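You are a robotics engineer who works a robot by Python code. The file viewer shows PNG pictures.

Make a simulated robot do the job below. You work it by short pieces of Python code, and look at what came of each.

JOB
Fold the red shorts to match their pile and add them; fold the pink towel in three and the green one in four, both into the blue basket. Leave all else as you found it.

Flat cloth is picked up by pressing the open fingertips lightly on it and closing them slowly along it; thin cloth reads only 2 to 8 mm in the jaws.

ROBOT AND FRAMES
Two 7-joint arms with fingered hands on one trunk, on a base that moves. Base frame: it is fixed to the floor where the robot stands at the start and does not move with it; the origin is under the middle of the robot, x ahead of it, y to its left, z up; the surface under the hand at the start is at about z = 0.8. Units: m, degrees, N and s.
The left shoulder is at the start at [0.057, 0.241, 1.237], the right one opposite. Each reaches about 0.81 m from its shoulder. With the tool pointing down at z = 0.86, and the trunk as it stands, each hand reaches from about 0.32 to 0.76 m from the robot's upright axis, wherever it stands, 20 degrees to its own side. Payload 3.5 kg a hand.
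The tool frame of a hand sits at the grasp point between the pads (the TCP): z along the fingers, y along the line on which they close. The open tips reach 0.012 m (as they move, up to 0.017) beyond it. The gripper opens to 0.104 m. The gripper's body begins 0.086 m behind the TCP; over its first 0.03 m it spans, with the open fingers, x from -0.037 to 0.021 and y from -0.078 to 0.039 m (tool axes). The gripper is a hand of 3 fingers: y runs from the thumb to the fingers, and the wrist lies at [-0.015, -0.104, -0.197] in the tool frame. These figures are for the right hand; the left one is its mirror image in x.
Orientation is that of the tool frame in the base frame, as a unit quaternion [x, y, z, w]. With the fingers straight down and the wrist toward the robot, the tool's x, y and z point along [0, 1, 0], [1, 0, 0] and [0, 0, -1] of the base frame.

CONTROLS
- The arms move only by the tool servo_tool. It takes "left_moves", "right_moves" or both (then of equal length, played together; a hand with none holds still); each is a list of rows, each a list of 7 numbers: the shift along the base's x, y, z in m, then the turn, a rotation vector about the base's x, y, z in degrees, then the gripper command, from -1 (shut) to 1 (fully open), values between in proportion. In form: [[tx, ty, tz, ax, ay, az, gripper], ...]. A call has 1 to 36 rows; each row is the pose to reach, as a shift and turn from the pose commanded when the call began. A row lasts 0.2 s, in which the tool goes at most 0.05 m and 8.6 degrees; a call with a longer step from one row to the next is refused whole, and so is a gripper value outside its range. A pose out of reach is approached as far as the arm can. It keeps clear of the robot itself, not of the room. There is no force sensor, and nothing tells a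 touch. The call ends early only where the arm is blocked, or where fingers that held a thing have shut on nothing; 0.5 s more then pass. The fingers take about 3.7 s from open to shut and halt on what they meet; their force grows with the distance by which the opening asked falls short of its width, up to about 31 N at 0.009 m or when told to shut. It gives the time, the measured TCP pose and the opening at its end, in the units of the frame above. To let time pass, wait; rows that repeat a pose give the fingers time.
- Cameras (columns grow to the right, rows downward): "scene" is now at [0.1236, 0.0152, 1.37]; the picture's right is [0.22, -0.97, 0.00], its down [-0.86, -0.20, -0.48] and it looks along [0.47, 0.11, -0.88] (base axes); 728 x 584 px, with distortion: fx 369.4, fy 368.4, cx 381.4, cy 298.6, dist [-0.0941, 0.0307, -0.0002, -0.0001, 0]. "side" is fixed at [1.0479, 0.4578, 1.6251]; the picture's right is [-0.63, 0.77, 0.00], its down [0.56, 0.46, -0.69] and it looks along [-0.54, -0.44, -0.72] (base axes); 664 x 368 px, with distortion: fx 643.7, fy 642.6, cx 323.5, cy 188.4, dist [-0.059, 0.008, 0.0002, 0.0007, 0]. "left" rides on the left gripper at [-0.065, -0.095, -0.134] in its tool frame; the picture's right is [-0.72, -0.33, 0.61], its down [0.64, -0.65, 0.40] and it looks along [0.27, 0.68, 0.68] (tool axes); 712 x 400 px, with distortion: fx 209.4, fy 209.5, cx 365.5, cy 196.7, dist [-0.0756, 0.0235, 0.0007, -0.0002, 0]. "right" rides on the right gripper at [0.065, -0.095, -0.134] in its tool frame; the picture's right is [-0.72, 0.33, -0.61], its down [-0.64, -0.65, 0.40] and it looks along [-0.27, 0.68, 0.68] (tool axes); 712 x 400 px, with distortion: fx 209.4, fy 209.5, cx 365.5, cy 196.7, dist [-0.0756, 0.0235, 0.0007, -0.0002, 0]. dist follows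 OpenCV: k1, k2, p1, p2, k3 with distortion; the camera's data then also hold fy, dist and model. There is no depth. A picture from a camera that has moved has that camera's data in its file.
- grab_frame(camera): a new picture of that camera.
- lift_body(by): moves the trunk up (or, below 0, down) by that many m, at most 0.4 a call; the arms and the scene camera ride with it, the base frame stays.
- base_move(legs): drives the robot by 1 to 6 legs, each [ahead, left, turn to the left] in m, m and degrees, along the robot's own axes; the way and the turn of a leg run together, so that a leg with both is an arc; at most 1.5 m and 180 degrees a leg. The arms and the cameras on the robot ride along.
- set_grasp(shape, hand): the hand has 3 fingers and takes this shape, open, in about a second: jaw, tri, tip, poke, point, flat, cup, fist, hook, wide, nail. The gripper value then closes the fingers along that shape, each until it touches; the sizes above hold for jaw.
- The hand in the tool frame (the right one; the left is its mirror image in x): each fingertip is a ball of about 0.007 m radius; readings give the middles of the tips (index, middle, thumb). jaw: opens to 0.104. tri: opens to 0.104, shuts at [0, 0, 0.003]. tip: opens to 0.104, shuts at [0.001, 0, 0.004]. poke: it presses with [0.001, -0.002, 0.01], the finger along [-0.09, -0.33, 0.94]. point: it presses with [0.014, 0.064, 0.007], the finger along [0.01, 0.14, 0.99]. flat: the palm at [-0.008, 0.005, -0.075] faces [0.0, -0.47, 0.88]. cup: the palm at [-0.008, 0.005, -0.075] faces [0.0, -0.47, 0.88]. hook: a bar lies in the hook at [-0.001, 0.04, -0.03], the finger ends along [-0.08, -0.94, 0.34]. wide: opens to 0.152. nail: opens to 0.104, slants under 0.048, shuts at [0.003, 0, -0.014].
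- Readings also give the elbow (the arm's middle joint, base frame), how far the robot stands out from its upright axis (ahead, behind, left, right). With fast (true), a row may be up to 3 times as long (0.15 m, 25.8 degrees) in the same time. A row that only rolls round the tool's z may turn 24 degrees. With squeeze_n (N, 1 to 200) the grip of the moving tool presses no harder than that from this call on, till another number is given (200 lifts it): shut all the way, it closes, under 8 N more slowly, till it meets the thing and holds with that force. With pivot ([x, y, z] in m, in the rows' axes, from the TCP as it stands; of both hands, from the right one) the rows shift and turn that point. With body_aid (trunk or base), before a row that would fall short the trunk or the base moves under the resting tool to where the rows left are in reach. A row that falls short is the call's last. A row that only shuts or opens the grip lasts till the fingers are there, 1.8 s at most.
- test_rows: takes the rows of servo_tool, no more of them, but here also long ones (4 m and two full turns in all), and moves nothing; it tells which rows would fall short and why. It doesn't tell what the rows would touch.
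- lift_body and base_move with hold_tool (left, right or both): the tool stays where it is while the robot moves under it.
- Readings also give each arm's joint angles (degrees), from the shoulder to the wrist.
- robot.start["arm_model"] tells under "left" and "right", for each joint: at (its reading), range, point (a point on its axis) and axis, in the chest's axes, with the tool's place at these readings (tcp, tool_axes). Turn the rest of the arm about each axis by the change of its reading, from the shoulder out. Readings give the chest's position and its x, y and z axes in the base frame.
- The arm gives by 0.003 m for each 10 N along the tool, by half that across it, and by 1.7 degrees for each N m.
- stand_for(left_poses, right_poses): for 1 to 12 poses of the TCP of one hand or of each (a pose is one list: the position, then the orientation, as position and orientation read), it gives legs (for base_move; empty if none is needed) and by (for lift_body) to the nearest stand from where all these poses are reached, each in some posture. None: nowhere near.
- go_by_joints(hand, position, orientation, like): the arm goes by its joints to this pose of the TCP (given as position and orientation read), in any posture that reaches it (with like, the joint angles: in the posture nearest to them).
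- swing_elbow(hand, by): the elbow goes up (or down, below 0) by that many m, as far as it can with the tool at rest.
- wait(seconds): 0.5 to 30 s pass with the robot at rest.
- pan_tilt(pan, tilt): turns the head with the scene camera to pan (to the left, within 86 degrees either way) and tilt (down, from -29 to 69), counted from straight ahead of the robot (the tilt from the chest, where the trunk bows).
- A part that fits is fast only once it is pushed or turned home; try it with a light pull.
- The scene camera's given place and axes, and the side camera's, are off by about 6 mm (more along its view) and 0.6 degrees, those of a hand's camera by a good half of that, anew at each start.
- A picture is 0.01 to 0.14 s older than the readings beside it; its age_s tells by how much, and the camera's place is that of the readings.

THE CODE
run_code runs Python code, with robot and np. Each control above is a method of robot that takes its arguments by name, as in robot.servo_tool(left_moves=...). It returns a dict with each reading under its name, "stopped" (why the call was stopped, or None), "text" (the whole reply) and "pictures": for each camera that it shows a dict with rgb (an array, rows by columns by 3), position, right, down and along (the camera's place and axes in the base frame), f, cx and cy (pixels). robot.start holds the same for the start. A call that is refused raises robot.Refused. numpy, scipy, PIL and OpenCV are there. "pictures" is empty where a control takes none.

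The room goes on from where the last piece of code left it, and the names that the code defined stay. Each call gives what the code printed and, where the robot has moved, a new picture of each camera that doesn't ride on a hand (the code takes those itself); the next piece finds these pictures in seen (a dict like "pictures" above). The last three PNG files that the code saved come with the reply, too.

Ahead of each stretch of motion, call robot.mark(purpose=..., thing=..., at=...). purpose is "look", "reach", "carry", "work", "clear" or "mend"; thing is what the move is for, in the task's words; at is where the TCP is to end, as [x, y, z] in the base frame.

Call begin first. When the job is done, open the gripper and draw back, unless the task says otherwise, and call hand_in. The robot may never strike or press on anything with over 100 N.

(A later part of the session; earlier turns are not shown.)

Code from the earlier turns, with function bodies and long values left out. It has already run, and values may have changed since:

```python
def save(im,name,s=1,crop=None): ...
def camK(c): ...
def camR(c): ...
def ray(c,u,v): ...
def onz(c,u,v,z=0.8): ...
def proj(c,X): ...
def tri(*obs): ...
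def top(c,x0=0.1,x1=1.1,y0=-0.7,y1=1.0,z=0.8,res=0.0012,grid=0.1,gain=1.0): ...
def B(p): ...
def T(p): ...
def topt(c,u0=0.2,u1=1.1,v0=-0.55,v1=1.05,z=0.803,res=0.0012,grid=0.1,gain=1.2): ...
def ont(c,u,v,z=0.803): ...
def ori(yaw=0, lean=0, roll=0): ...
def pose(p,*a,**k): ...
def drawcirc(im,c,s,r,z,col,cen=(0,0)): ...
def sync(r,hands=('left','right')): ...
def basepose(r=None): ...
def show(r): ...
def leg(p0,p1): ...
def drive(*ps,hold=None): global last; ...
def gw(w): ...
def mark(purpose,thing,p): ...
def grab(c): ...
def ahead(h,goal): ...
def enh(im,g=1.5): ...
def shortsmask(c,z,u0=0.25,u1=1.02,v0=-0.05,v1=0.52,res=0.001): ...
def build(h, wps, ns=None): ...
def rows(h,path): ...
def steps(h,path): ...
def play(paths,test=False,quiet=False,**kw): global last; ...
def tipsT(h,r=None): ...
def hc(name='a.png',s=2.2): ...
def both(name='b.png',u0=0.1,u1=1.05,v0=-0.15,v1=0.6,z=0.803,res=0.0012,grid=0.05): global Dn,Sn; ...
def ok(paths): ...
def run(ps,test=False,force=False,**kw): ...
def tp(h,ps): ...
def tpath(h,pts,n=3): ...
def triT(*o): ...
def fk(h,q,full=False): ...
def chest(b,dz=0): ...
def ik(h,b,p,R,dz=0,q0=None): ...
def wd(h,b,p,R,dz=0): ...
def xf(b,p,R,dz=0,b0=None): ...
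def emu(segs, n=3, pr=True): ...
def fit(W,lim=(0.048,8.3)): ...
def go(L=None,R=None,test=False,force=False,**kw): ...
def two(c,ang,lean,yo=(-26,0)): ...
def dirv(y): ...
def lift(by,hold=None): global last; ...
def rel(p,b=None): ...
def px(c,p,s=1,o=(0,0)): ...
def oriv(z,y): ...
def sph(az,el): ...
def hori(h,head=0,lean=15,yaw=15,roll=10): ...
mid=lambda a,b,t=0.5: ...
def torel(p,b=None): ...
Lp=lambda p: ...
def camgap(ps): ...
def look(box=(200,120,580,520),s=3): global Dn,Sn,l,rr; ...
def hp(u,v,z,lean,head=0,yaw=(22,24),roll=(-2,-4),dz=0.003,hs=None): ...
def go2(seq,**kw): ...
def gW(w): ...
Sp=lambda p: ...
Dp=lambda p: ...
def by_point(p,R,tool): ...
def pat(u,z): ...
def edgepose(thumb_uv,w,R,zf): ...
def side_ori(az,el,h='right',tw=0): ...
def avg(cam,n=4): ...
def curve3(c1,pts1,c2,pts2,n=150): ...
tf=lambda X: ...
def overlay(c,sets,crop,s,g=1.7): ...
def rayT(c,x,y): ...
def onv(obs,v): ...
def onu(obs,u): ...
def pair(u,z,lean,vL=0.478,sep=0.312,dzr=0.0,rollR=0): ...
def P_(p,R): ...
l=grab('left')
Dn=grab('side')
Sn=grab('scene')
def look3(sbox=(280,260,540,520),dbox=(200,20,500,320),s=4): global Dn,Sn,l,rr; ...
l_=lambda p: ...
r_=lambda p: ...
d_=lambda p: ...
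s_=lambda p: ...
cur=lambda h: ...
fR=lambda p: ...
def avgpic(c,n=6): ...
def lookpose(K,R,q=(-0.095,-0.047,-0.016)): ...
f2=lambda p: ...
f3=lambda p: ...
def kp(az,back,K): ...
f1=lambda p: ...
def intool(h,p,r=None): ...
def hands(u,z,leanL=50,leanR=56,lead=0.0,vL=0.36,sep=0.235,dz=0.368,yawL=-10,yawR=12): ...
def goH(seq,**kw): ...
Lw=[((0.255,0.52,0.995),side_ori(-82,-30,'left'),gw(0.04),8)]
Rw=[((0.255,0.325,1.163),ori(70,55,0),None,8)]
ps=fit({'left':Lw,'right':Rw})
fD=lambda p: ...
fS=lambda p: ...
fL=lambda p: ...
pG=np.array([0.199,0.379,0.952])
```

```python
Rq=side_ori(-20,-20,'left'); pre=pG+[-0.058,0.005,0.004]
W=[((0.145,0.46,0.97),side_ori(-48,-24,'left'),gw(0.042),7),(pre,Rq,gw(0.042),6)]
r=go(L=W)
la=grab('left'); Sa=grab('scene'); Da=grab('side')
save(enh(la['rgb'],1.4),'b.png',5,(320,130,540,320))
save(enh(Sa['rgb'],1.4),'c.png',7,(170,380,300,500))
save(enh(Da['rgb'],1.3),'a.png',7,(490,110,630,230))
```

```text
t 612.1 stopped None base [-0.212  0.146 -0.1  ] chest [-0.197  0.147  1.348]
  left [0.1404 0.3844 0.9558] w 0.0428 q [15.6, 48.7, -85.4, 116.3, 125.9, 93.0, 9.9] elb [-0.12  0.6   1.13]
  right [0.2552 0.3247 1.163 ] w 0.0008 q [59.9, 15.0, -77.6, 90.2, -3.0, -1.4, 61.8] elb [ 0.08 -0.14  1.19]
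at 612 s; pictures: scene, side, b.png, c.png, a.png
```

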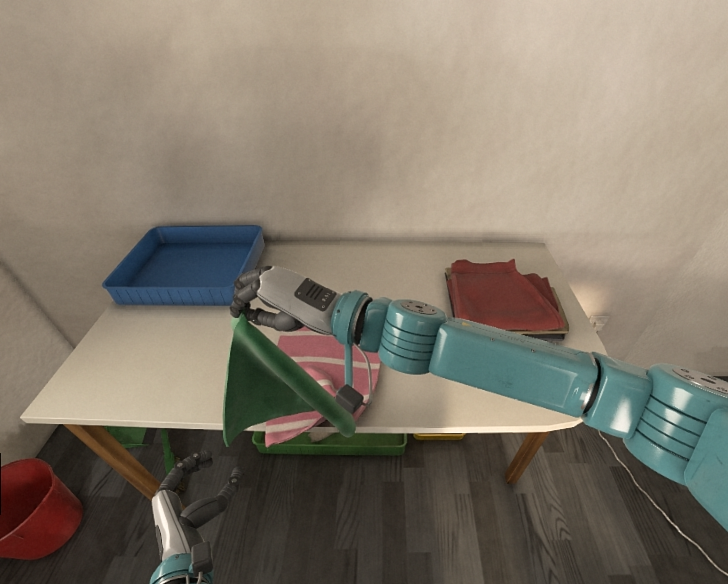

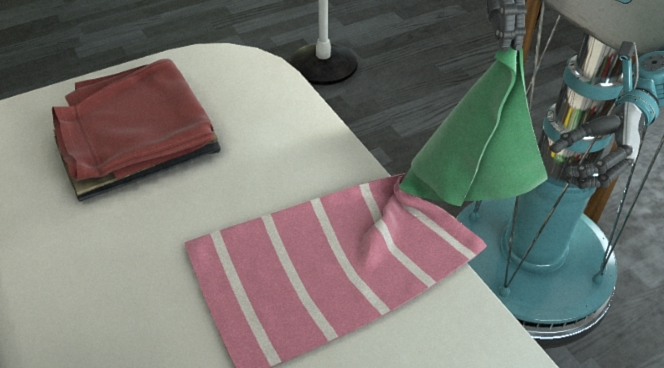

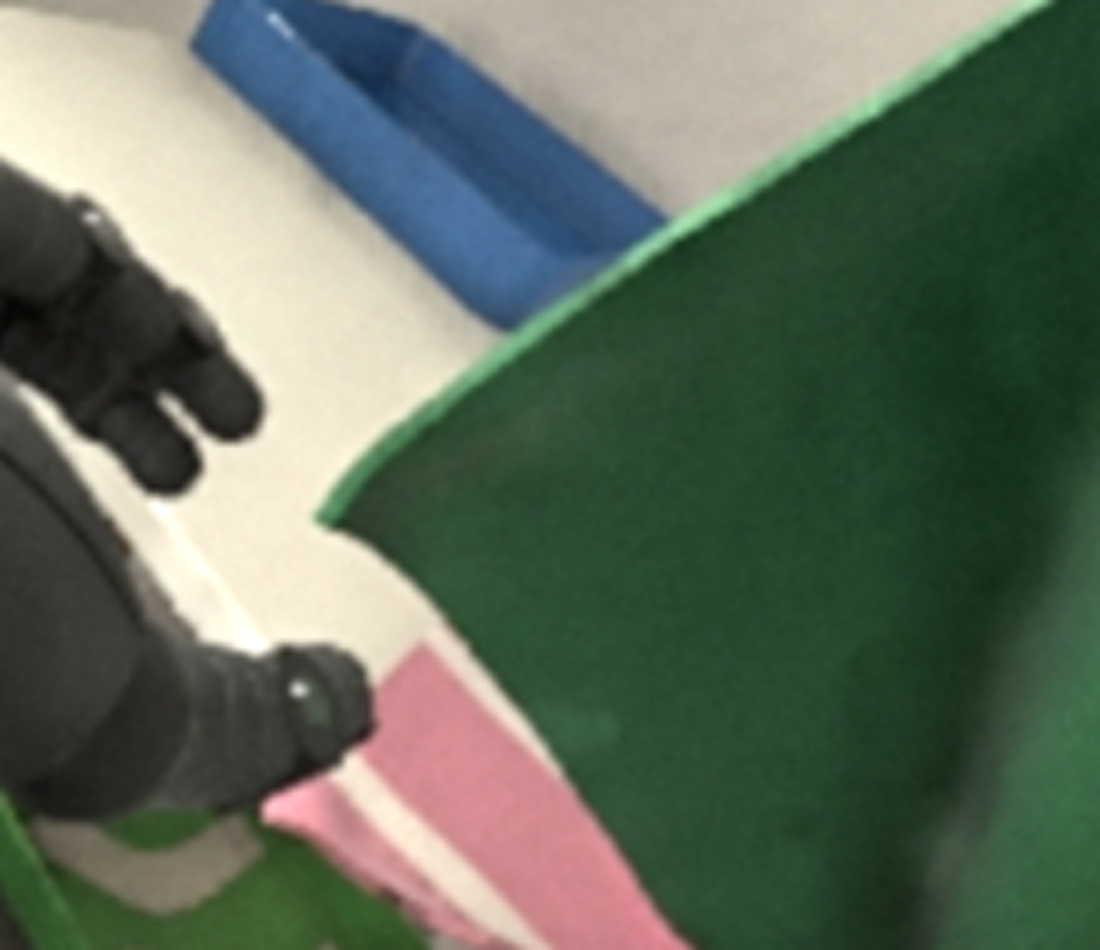

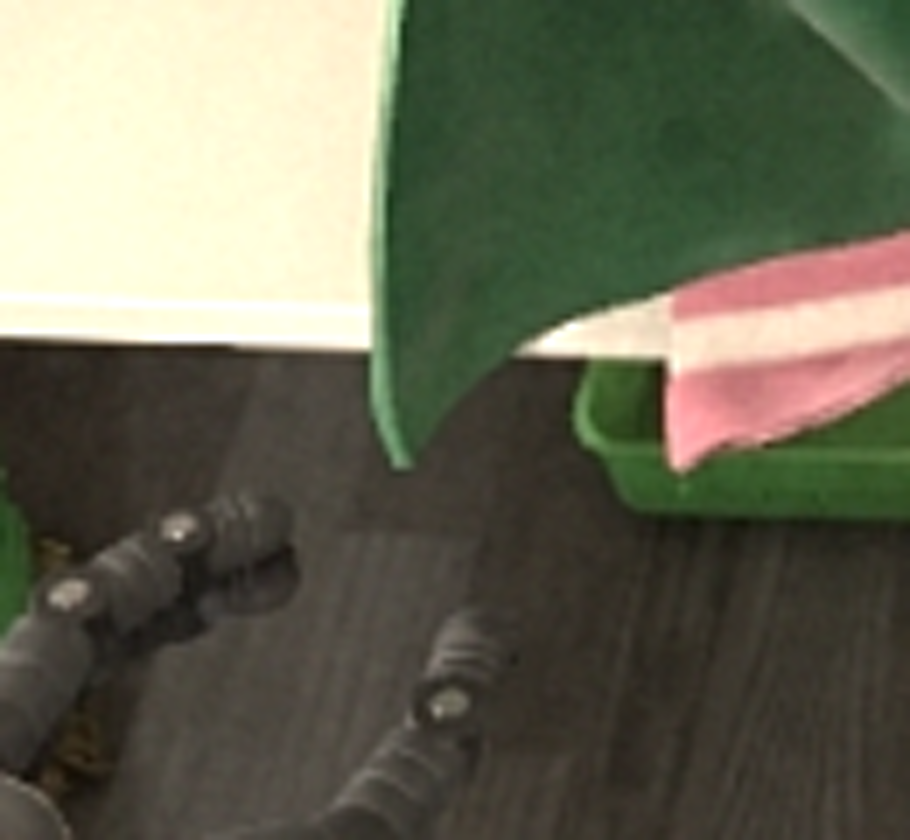

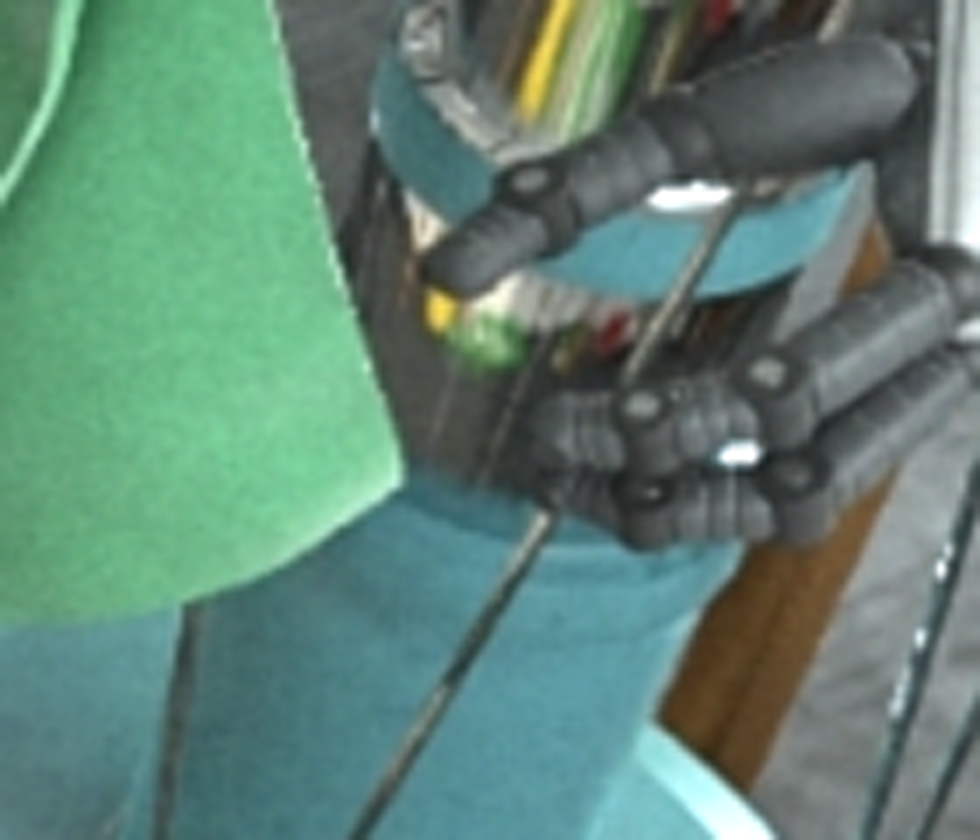

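```python
fD=lambda p:px(Da,p,7,(490,110)); fS=lambda p:px(Sa,p,7,(170,380)); fL=lambda p:px(la,p,5,(320,130))
for o in [(fD((404,482)),fL((322,522))),(fD((404,482)),fS((403,467))),(fS((403,467)),fL((322,522)))]:
    X,e=triT(*o); print(X,e)
eU=curve3(fD,[(390,420),(365,340),(340,260)],fL,[(322,522),(380,448),(500,355),(640,255),(760,185)])
eB=curve3(fD,[(350,515),(300,550),(240,585)],fL,[(322,522),(380,555),(430,598),(490,675),(560,775)])
print(tipsT('left'))
```

```text
[0.1773 0.388  0.943 ] [0.0028 0.0028]
[0.1764 0.3909 0.9452] [0.0056 0.0056]
[0.1722 0.3918 0.9463] [0.0029 0.0029]
(390, 420) -> [476. 374.] [0.2002 0.3927 0.9784] [0. 0.]
(365, 340) -> [588. 292.] [0.2115 0.3887 1.003 ] [0.0001 0.0001]
(340, 260) -> [692. 224.] [0.22   0.3835 1.0242] [0. 0.]
(350, 515) -> [369. 549.] [0.1901 0.3837 0.9372] [0.0001 0.0001]
(300, 550) -> [386. 560.] [0.2013 0.3824 0.9309] [0.0001 0.0001]
(240, 585) -> [405. 577.] [0.2135 0.3798 0.9235] [0.0001 0.0001]
[[0.15487774 0.40885142 0.95974805]
 [0.15017955 0.41069514 0.94402299]
 [0.13320652 0.35587199 0.95453004]]
at 612 s; pictures: none, as the robot has not moved
```

```python
r=go(L=[((0.165,0.391,0.953),None,None,2),((0.203,0.389,0.951),None,None,3),((0.203,0.387,0.951),None,gw(0.004),6),(None,None,-1,1),(None,None,-1,1)])
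la=grab('left'); Sa=grab('scene'); Da=grab('side')
save(enh(la['rgb'],1.4),'b.png',5,(320,130,540,320))
save(enh(Da['rgb'],1.3),'a.png',7,(490,110,630,230))
```

```text
t 616.8 stopped None base [-0.212  0.146 -0.1  ] chest [-0.197  0.148  1.349]
  left [0.2031 0.387  0.9512] w 0.0059 q [22.1, 46.2, -82.3, 109.3, 132.8, 85.8, 9.5] elb [-0.1   0.59  1.13]
  right [0.2552 0.325  1.1629] w 0.0008 q [59.7, 14.9, -77.5, 90.0, -3.1, -1.2, 61.8] elb [ 0.08 -0.14  1.19]
at 618 s; pictures: scene, side, b.png, a.png
```

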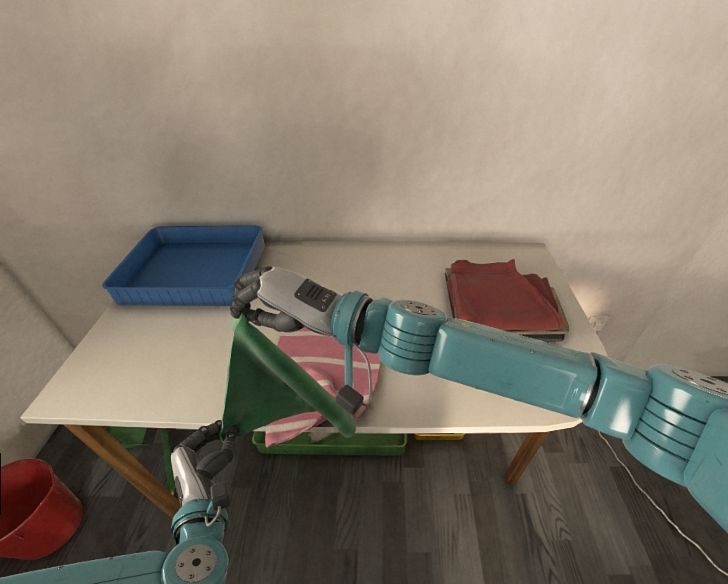

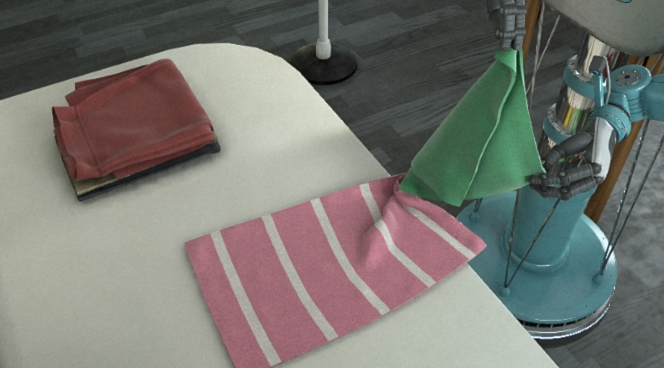

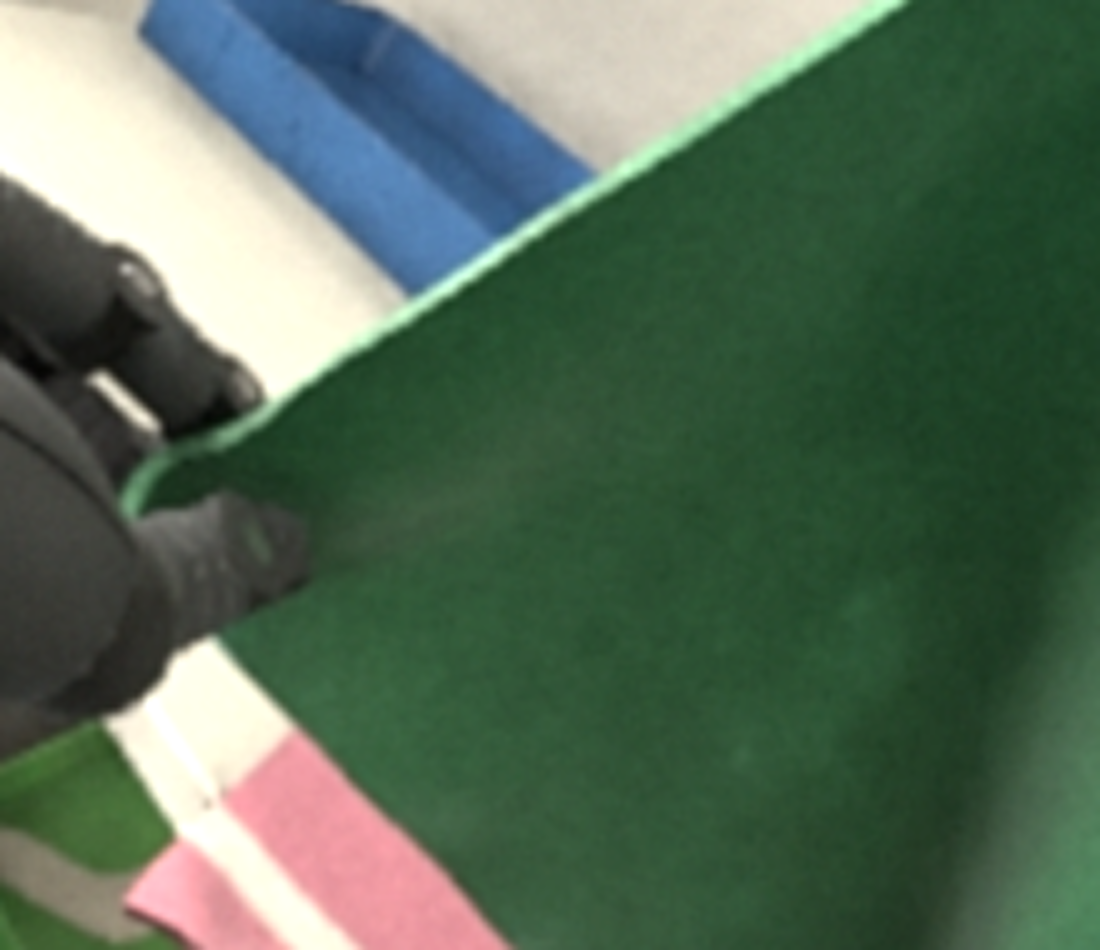

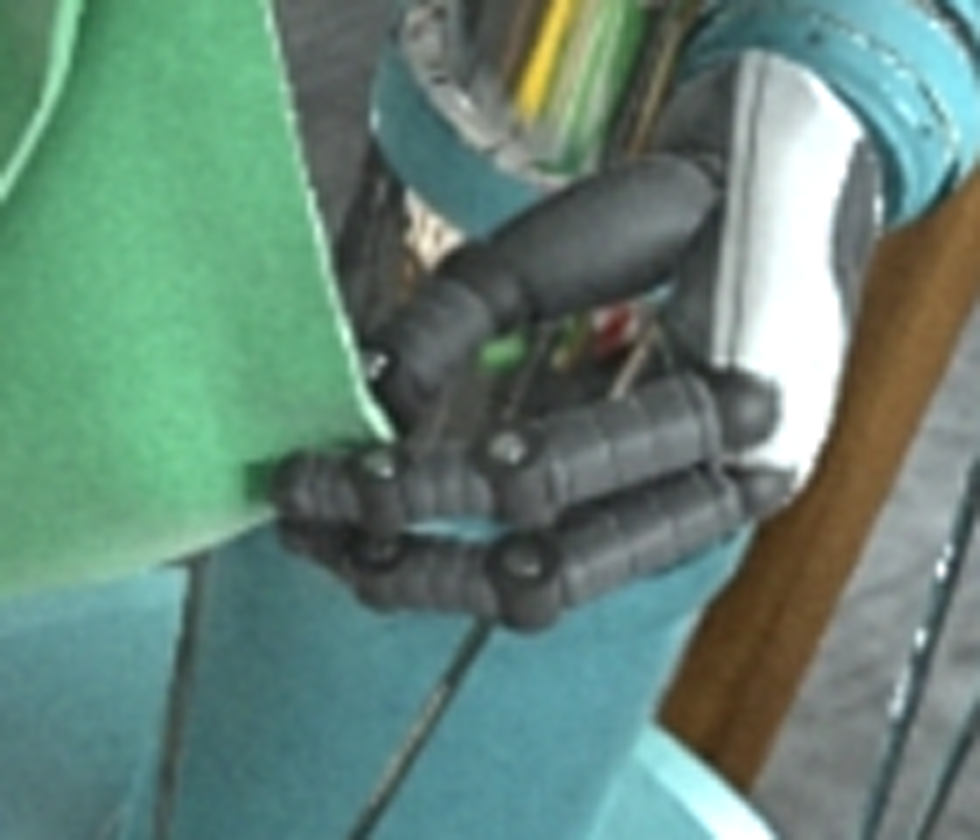

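```python
mark('work','green towel',(0.25,0.245,1.08))
Lw=[((0.225,0.375,0.975),side_ori(-50,-22,'left'),None,5),((0.245,0.335,1.02),side_ori(-75,-35,'left'),None,5),((0.25,0.285,1.06),ori(-30,32,-22),None,6),((0.25,0.247,1.08),ori(-10,35,0),None,5)]
Rw=[((0.26,0.255,1.165),ori(55,54,0),None,5),((0.26,0.165,1.158),ori(38,50,0),None,5),((0.255,0.07,1.125),ori(22,42,0),None,6),((0.25,0.012,1.08),ori(10,35,0),None,5)]
ps=fit({'left':Lw,'right':Rw}); print([float(round(np.linalg.norm(a[0]-b[0]),3)) for a,b in zip(ps['left'],ps['right'])],camgap(ps))
if run(ps,test=True):
    r=run(ps); last=robot.wait(seconds=1)
    look3((220,260,540,540),(280,0,560,260),3.6)
```

```text
[0.228, 0.228, 0.228, 0.227, 0.227, 0.227, 0.224, 0.222, 0.22, 0.219, 0.22, 0.22, 0.221, 0.221, 0.222, 0.223, 0.225, 0.226, 0.228, 0.23, 0.232, 0.235] 0.161
{'left': (np.float64(0.0144), np.float64(8.05)), 'right': (np.float64(0.0192), np.float64(3.49))} every row is in reach
t 622.9 stopped None base [-0.212  0.146 -0.1  ] chest [-0.197  0.148  1.349]
  left [0.2494 0.2474 1.0795] w 0.0007 q [64.1, 42.5, -98.0, 129.2, 163.4, 78.6, -86.4] elb [0.03 0.57 1.23]
  right [0.2501 0.0128 1.0802] w 0.0007 q [29.0, 45.1, -58.6, 131.2, -18.3, -65.3, 68.8] elb [-0.06 -0.29  1.15]
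at 625 s; pictures: scene, side, b.png, a.png, c.png
```

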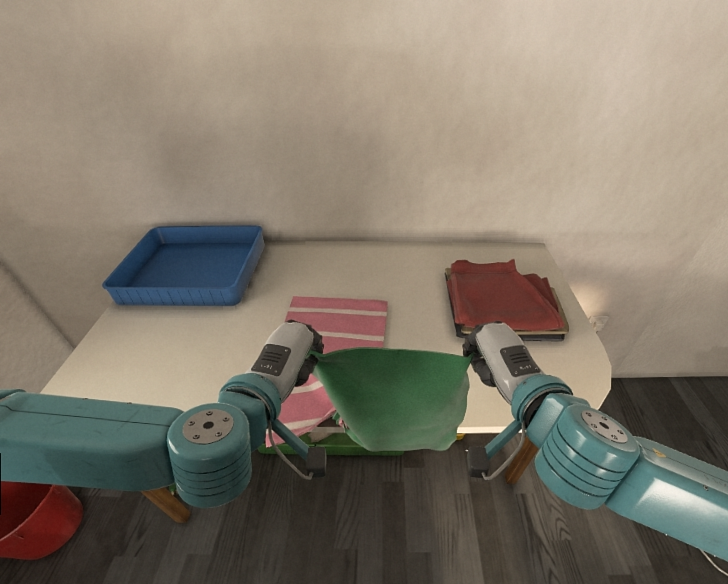

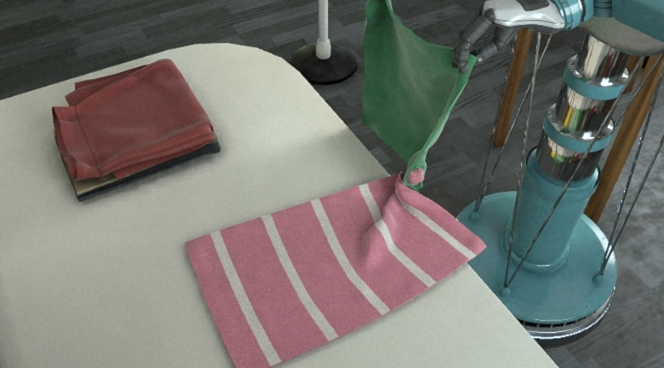

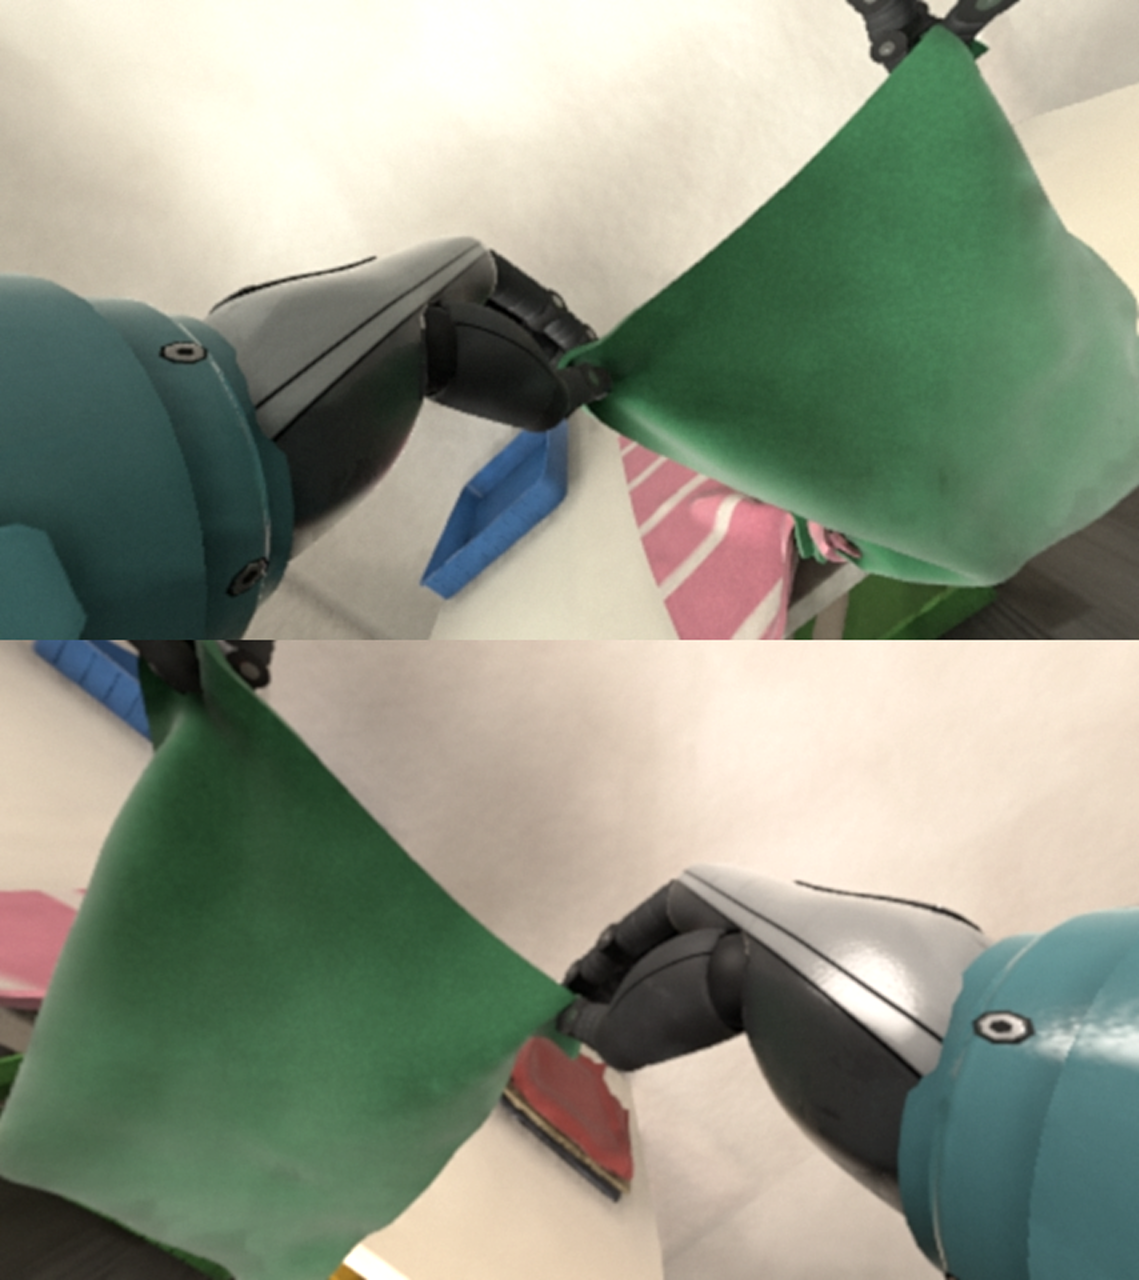

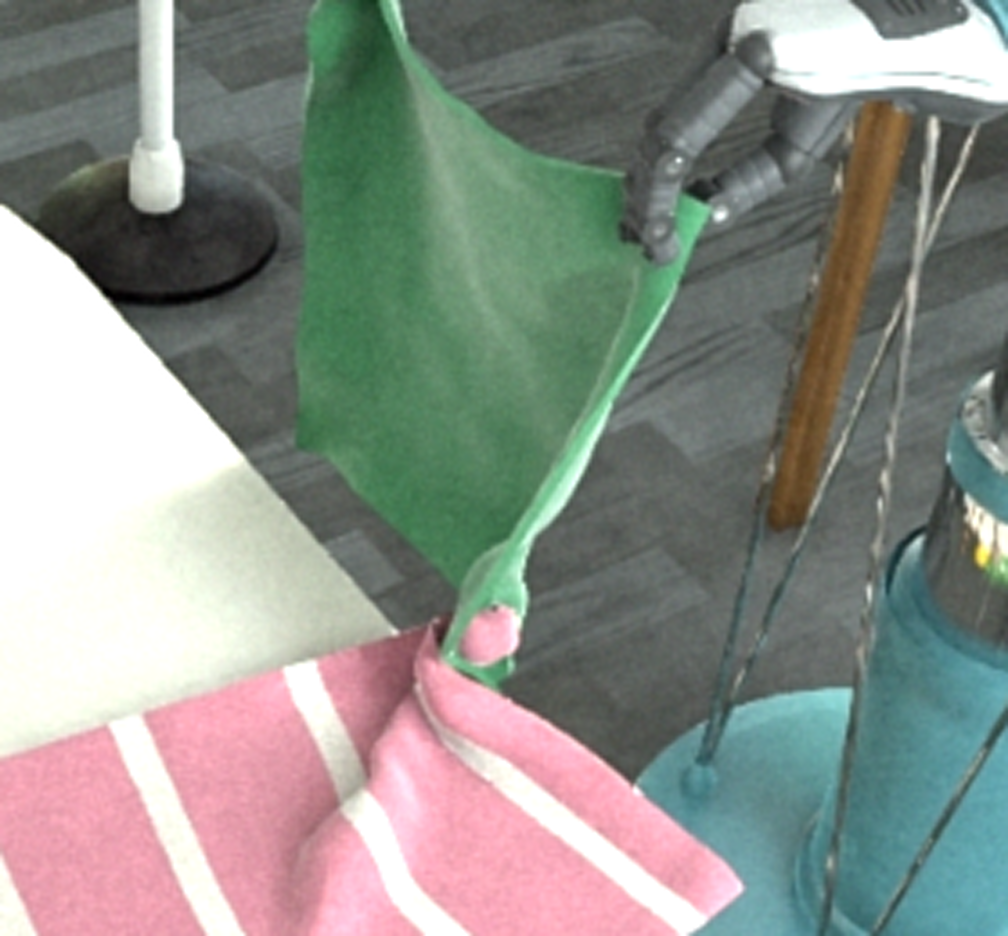

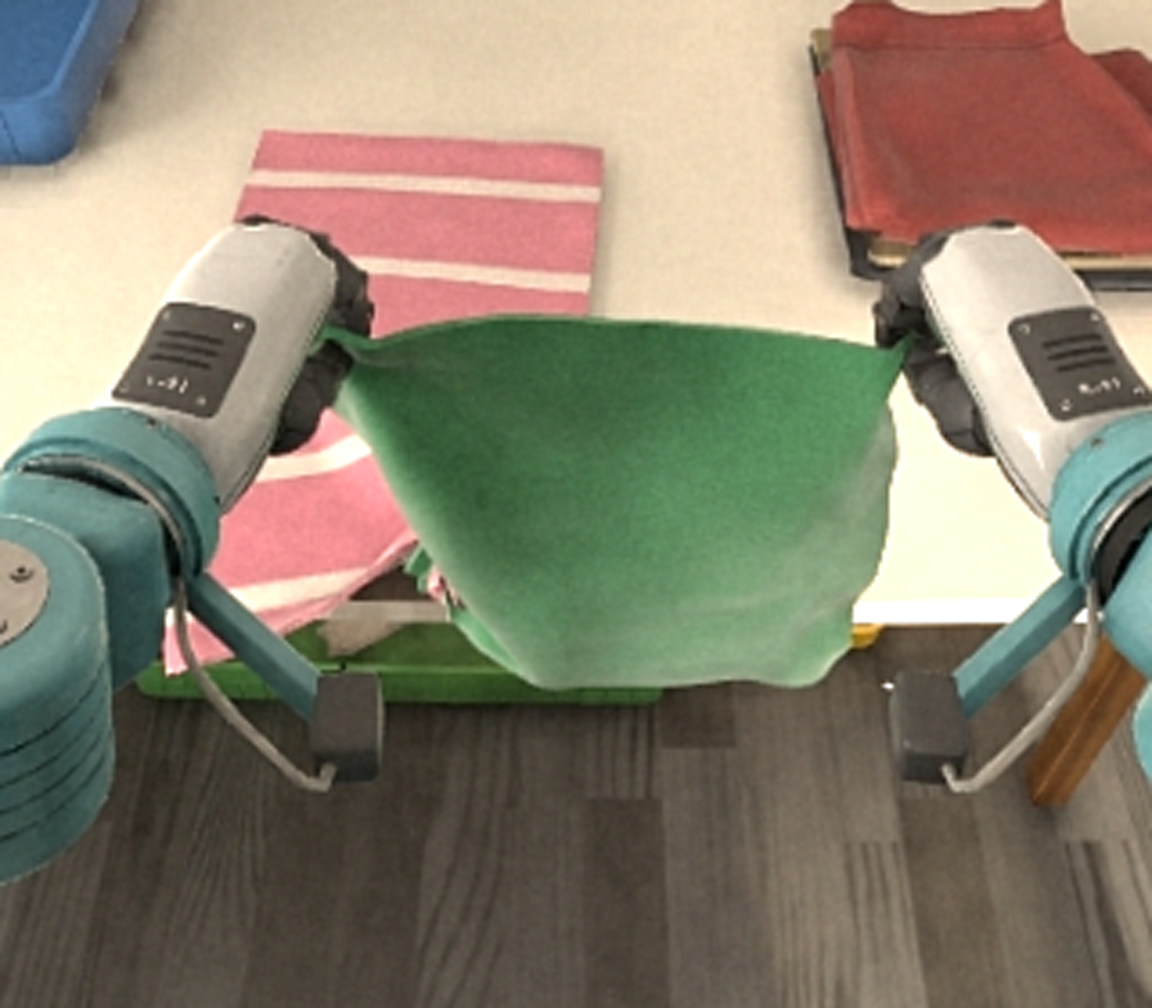

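```python
fD=lambda p:px(Dn,p,3.6,(280,0)); fS=lambda p:px(Sn,p,3.6,(220,260)); fL=lambda p:px(l,p,1.6)
print('G4',triT(fD((298,447)),fS((812,686))))
curve3(fD,[(330,458),(370,500),(420,545),(462,588)],fS,[(812,686),(750,680),(690,686),(620,688),(545,688),(490,655),(450,615)])
curve3(fD,[(300,350),(303,250),(308,120),(310,40)],fS,[(812,686),(845,650),(855,600),(880,560),(895,470),(888,400),(905,345)])
print('ball',triT(fD((495,635)),fS((435,582))),triT(fD((495,635)),fL((820,540))))
print('G1',triT(fD((495,688)),fL((800,558))))
curve3(fD,[(680,270),(640,335),(590,430),(530,520),(480,570),(450,640)],fL,[(585,408),(620,435),(690,468),(750,497),(790,512),(795,540)]);
```

```text
G4 (array([0.254 , 0.0074, 0.7882]), array([0.0141, 0.0141]))
(330, 458) -> [812. 686.] [0.2468 0.0149 0.7895] [0.0051 0.0051]
(370, 500) -> [760. 681.] [0.2469 0.0483 0.7886] [0.0001 0.0001]
(420, 545) -> [681. 686.] [0.2435 0.0929 0.79  ] [0.0001 0.0001]
(462, 588) -> [612. 688.] [0.2425 0.1311 0.7901] [0. 0.]
(300, 350) -> [864. 585.] [ 0.2646 -0.0023  0.8631] [0.0002 0.0002]
(303, 250) -> [886. 522.] [ 0.2646 -0.0041  0.926 ] [0.0002 0.0002]
(308, 120) -> [888. 403.] [0.2734 0.0075 1.0125] [0. 0.]
(310, 40) -> [905. 345.] [0.2736 0.0066 1.0551] [0.0005 0.0005]
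ball (array([0.2816, 0.2218, 0.8483]), array([0.0087, 0.0087])) (array([0.2864, 0.2187, 0.8511]), array([0.0029, 0.0029]))
G1 (array([0.2963, 0.2392, 0.8372]), array([0.005, 0.005]))
(680, 270) -> [585. 408.] [0.2511 0.2577 1.0737] [0.0038 0.0038]
(640, 335) -> [585. 408.] [0.2796 0.269  1.0613] [0.0012 0.0012]
(590, 430) -> [610. 427.] [0.3042 0.2753 1.0278] [0.0001 0.0001]
(530, 520) -> [628. 439.] [0.3326 0.2805 0.9957] [0. 0.]
(480, 570) -> [613. 430.] [0.3654 0.2933 0.9933] [0.0001 0.0001]
(450, 640) -> [672. 460.] [0.3599 0.2734 0.9336] [0. 0.]
at 625 s; pictures: none, as the robot has not moved
```

```python
def gh(u,z,lean,vL=0.226,sep=0.242,yaw=10,dzL=0,duL=0):
    return {'left':(np.array([u+duL,vL,z+dzL]),ori(-yaw,lean,0)),'right':(np.array([u,vL-sep,z]),ori(yaw,lean,0))}
def arc(th,rho): return 0.292+rho*np.sin(np.radians(th)),0.803+rho*np.cos(np.radians(th))
bb=tuple(basepose()); bC=(-0.125,0.105,0)
seqA=[gh(*arc(0,0.258),30,vL=0.236),gh(*arc(20,0.256),24)]
seqB=[gh(*arc(40,0.252),14),gh(*arc(60,0.252),8),gh(*arc(66,0.266),8)]
seqC=[gh(0.45,0.935,20),gh(0.37,0.92,35),gh(0.31,0.87,42),gh(0.287,0.825,42)]
for dz in (0,-0.05):
    emu([(bb,0,s) for s in seqA]+[(bC,dz,seqA[-1])]+[(bC,dz,s) for s in seqB+seqC],n=3)
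```

```text
False left hand would fall short: row 2, 3, 4, 5, 6, 7, 8, 9, 10, 11, 12, 13, 14, 15, 16, 17, 18, 19, 20, 21, 22 (row 2: joint 5 at its end (1 is at the shoulder); short by 0.005 m and 1.0 degrees; another posture of the arm reaches the last pose; with body_aid the robot looks for a place from which the rows are in reach)
False left hand would fall short: row 2, 3, 4, 5, 6, 7, 8, 9, 10, 11, 12, 13, 14, 15, 16, 17, 18, 19, 20, 21, 22 (row 2: joint 5 at its end (1 is at the shoulder); short by 0.005 m and 1.0 degrees; another posture of the arm reaches the last pose; with body_aid the robot looks for a place from which the rows are in reach)
at 625 s; pictures: scene, side
```

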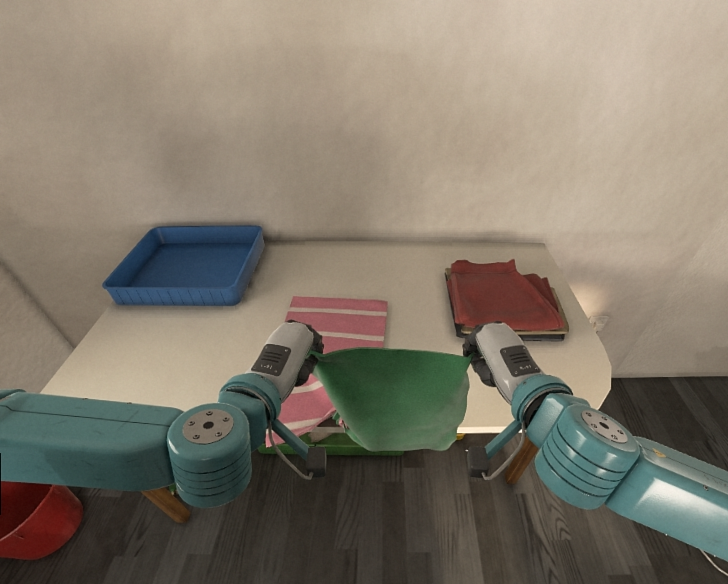

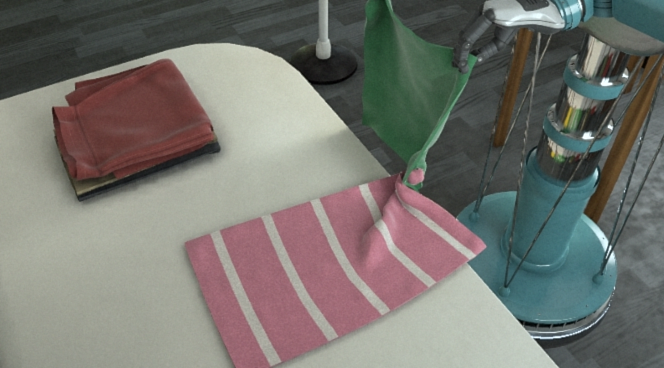

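```python
s0=seqA[0]; s1=seqA[1]
good=[]
for v1,v2 in [((-50,65),(-85,60)),((-45,70),(-80,65)),((-55,70),(-95,55)),((-40,70),(-70,70)),((-60,65),(-100,50)),((-45,60),(-75,45)),((-50,75),(-90,70)),((-55,55),(-90,35))]:
    Lw=[((0.27,0.243,1.075),ori(*v1),None,6),((0.28,0.24,1.07),ori(*v2),None,5),s0['left']+(None,9),s1['left']+(None,3),(np.array([0.42,0.226,1.0]),ori(-10,15),None,3)]
    try:
        ps=fit({'left':Lw}); n=len(ps['left'])
        g,t=ok({'left':ps['left'][:36]}); print(v1,v2,n,g,t[:150])
    except Exception as e: print(v1,v2,e)
```

```text
(-50, 65) (-85, 60) 27 True every row is in reach
(-45, 70) (-80, 65) 27 True every row is in reach
(-55, 70) (-95, 55) 30 True every row is in reach
(-40, 70) (-70, 70) 26 True every row is in reach
(-60, 65) (-100, 50) 31 True every row is in reach
(-45, 60) (-75, 45) 26 True every row is in reach
(-50, 75) (-90, 70) 29 True every row is in reach
(-55, 55) (-90, 35) 27 True every row is in reach
at 625 s; pictures: scene, side
```

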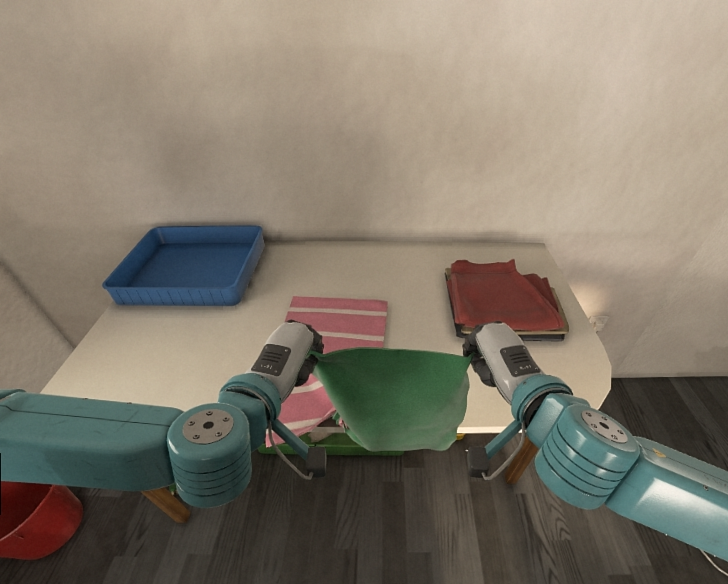

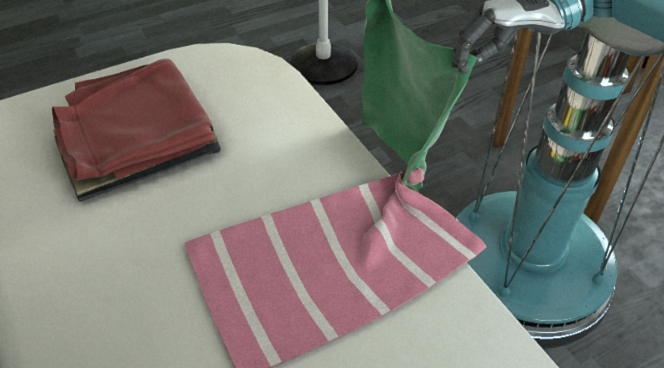

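```python
Lw=[((0.262,0.238,1.075),ori(-48,62),None,6),((0.275,0.232,1.068),ori(-80,58),None,5),s0['left']+(None,9)]
Rw=[((0.262,0.014,1.075),None,None,6),((0.275,0.01,1.068),None,None,5),s0['right']+(None,9)]
r=go(L=Lw,R=Rw)
for dz in (0,):
    emu([(bb,0,seqA[-1])]+[(bC,dz,seqA[-1])]+[(bC,dz,s) for s in seqB+seqC],n=3)
look3((220,260,540,540),(280,0,560,260),3.6)
```

```text
t 630.2 stopped None base [-0.212  0.146 -0.1  ] chest [-0.196  0.147  1.348]
  left [0.2916 0.2368 1.0608] w 0.0006 q [13.2, 11.1, -30.0, 118.6, -11.8, -60.6, 27.1] elb [-0.1   0.43  1.06]
  right [ 0.2926 -0.0057  1.0608] w 0.0007 q [34.5, 45.1, -57.2, 121.7, -6.9, -59.3, 65.4] elb [-0.04 -0.29  1.16]
True
at 631 s; pictures: scene, side, b.png, a.png, c.png
```

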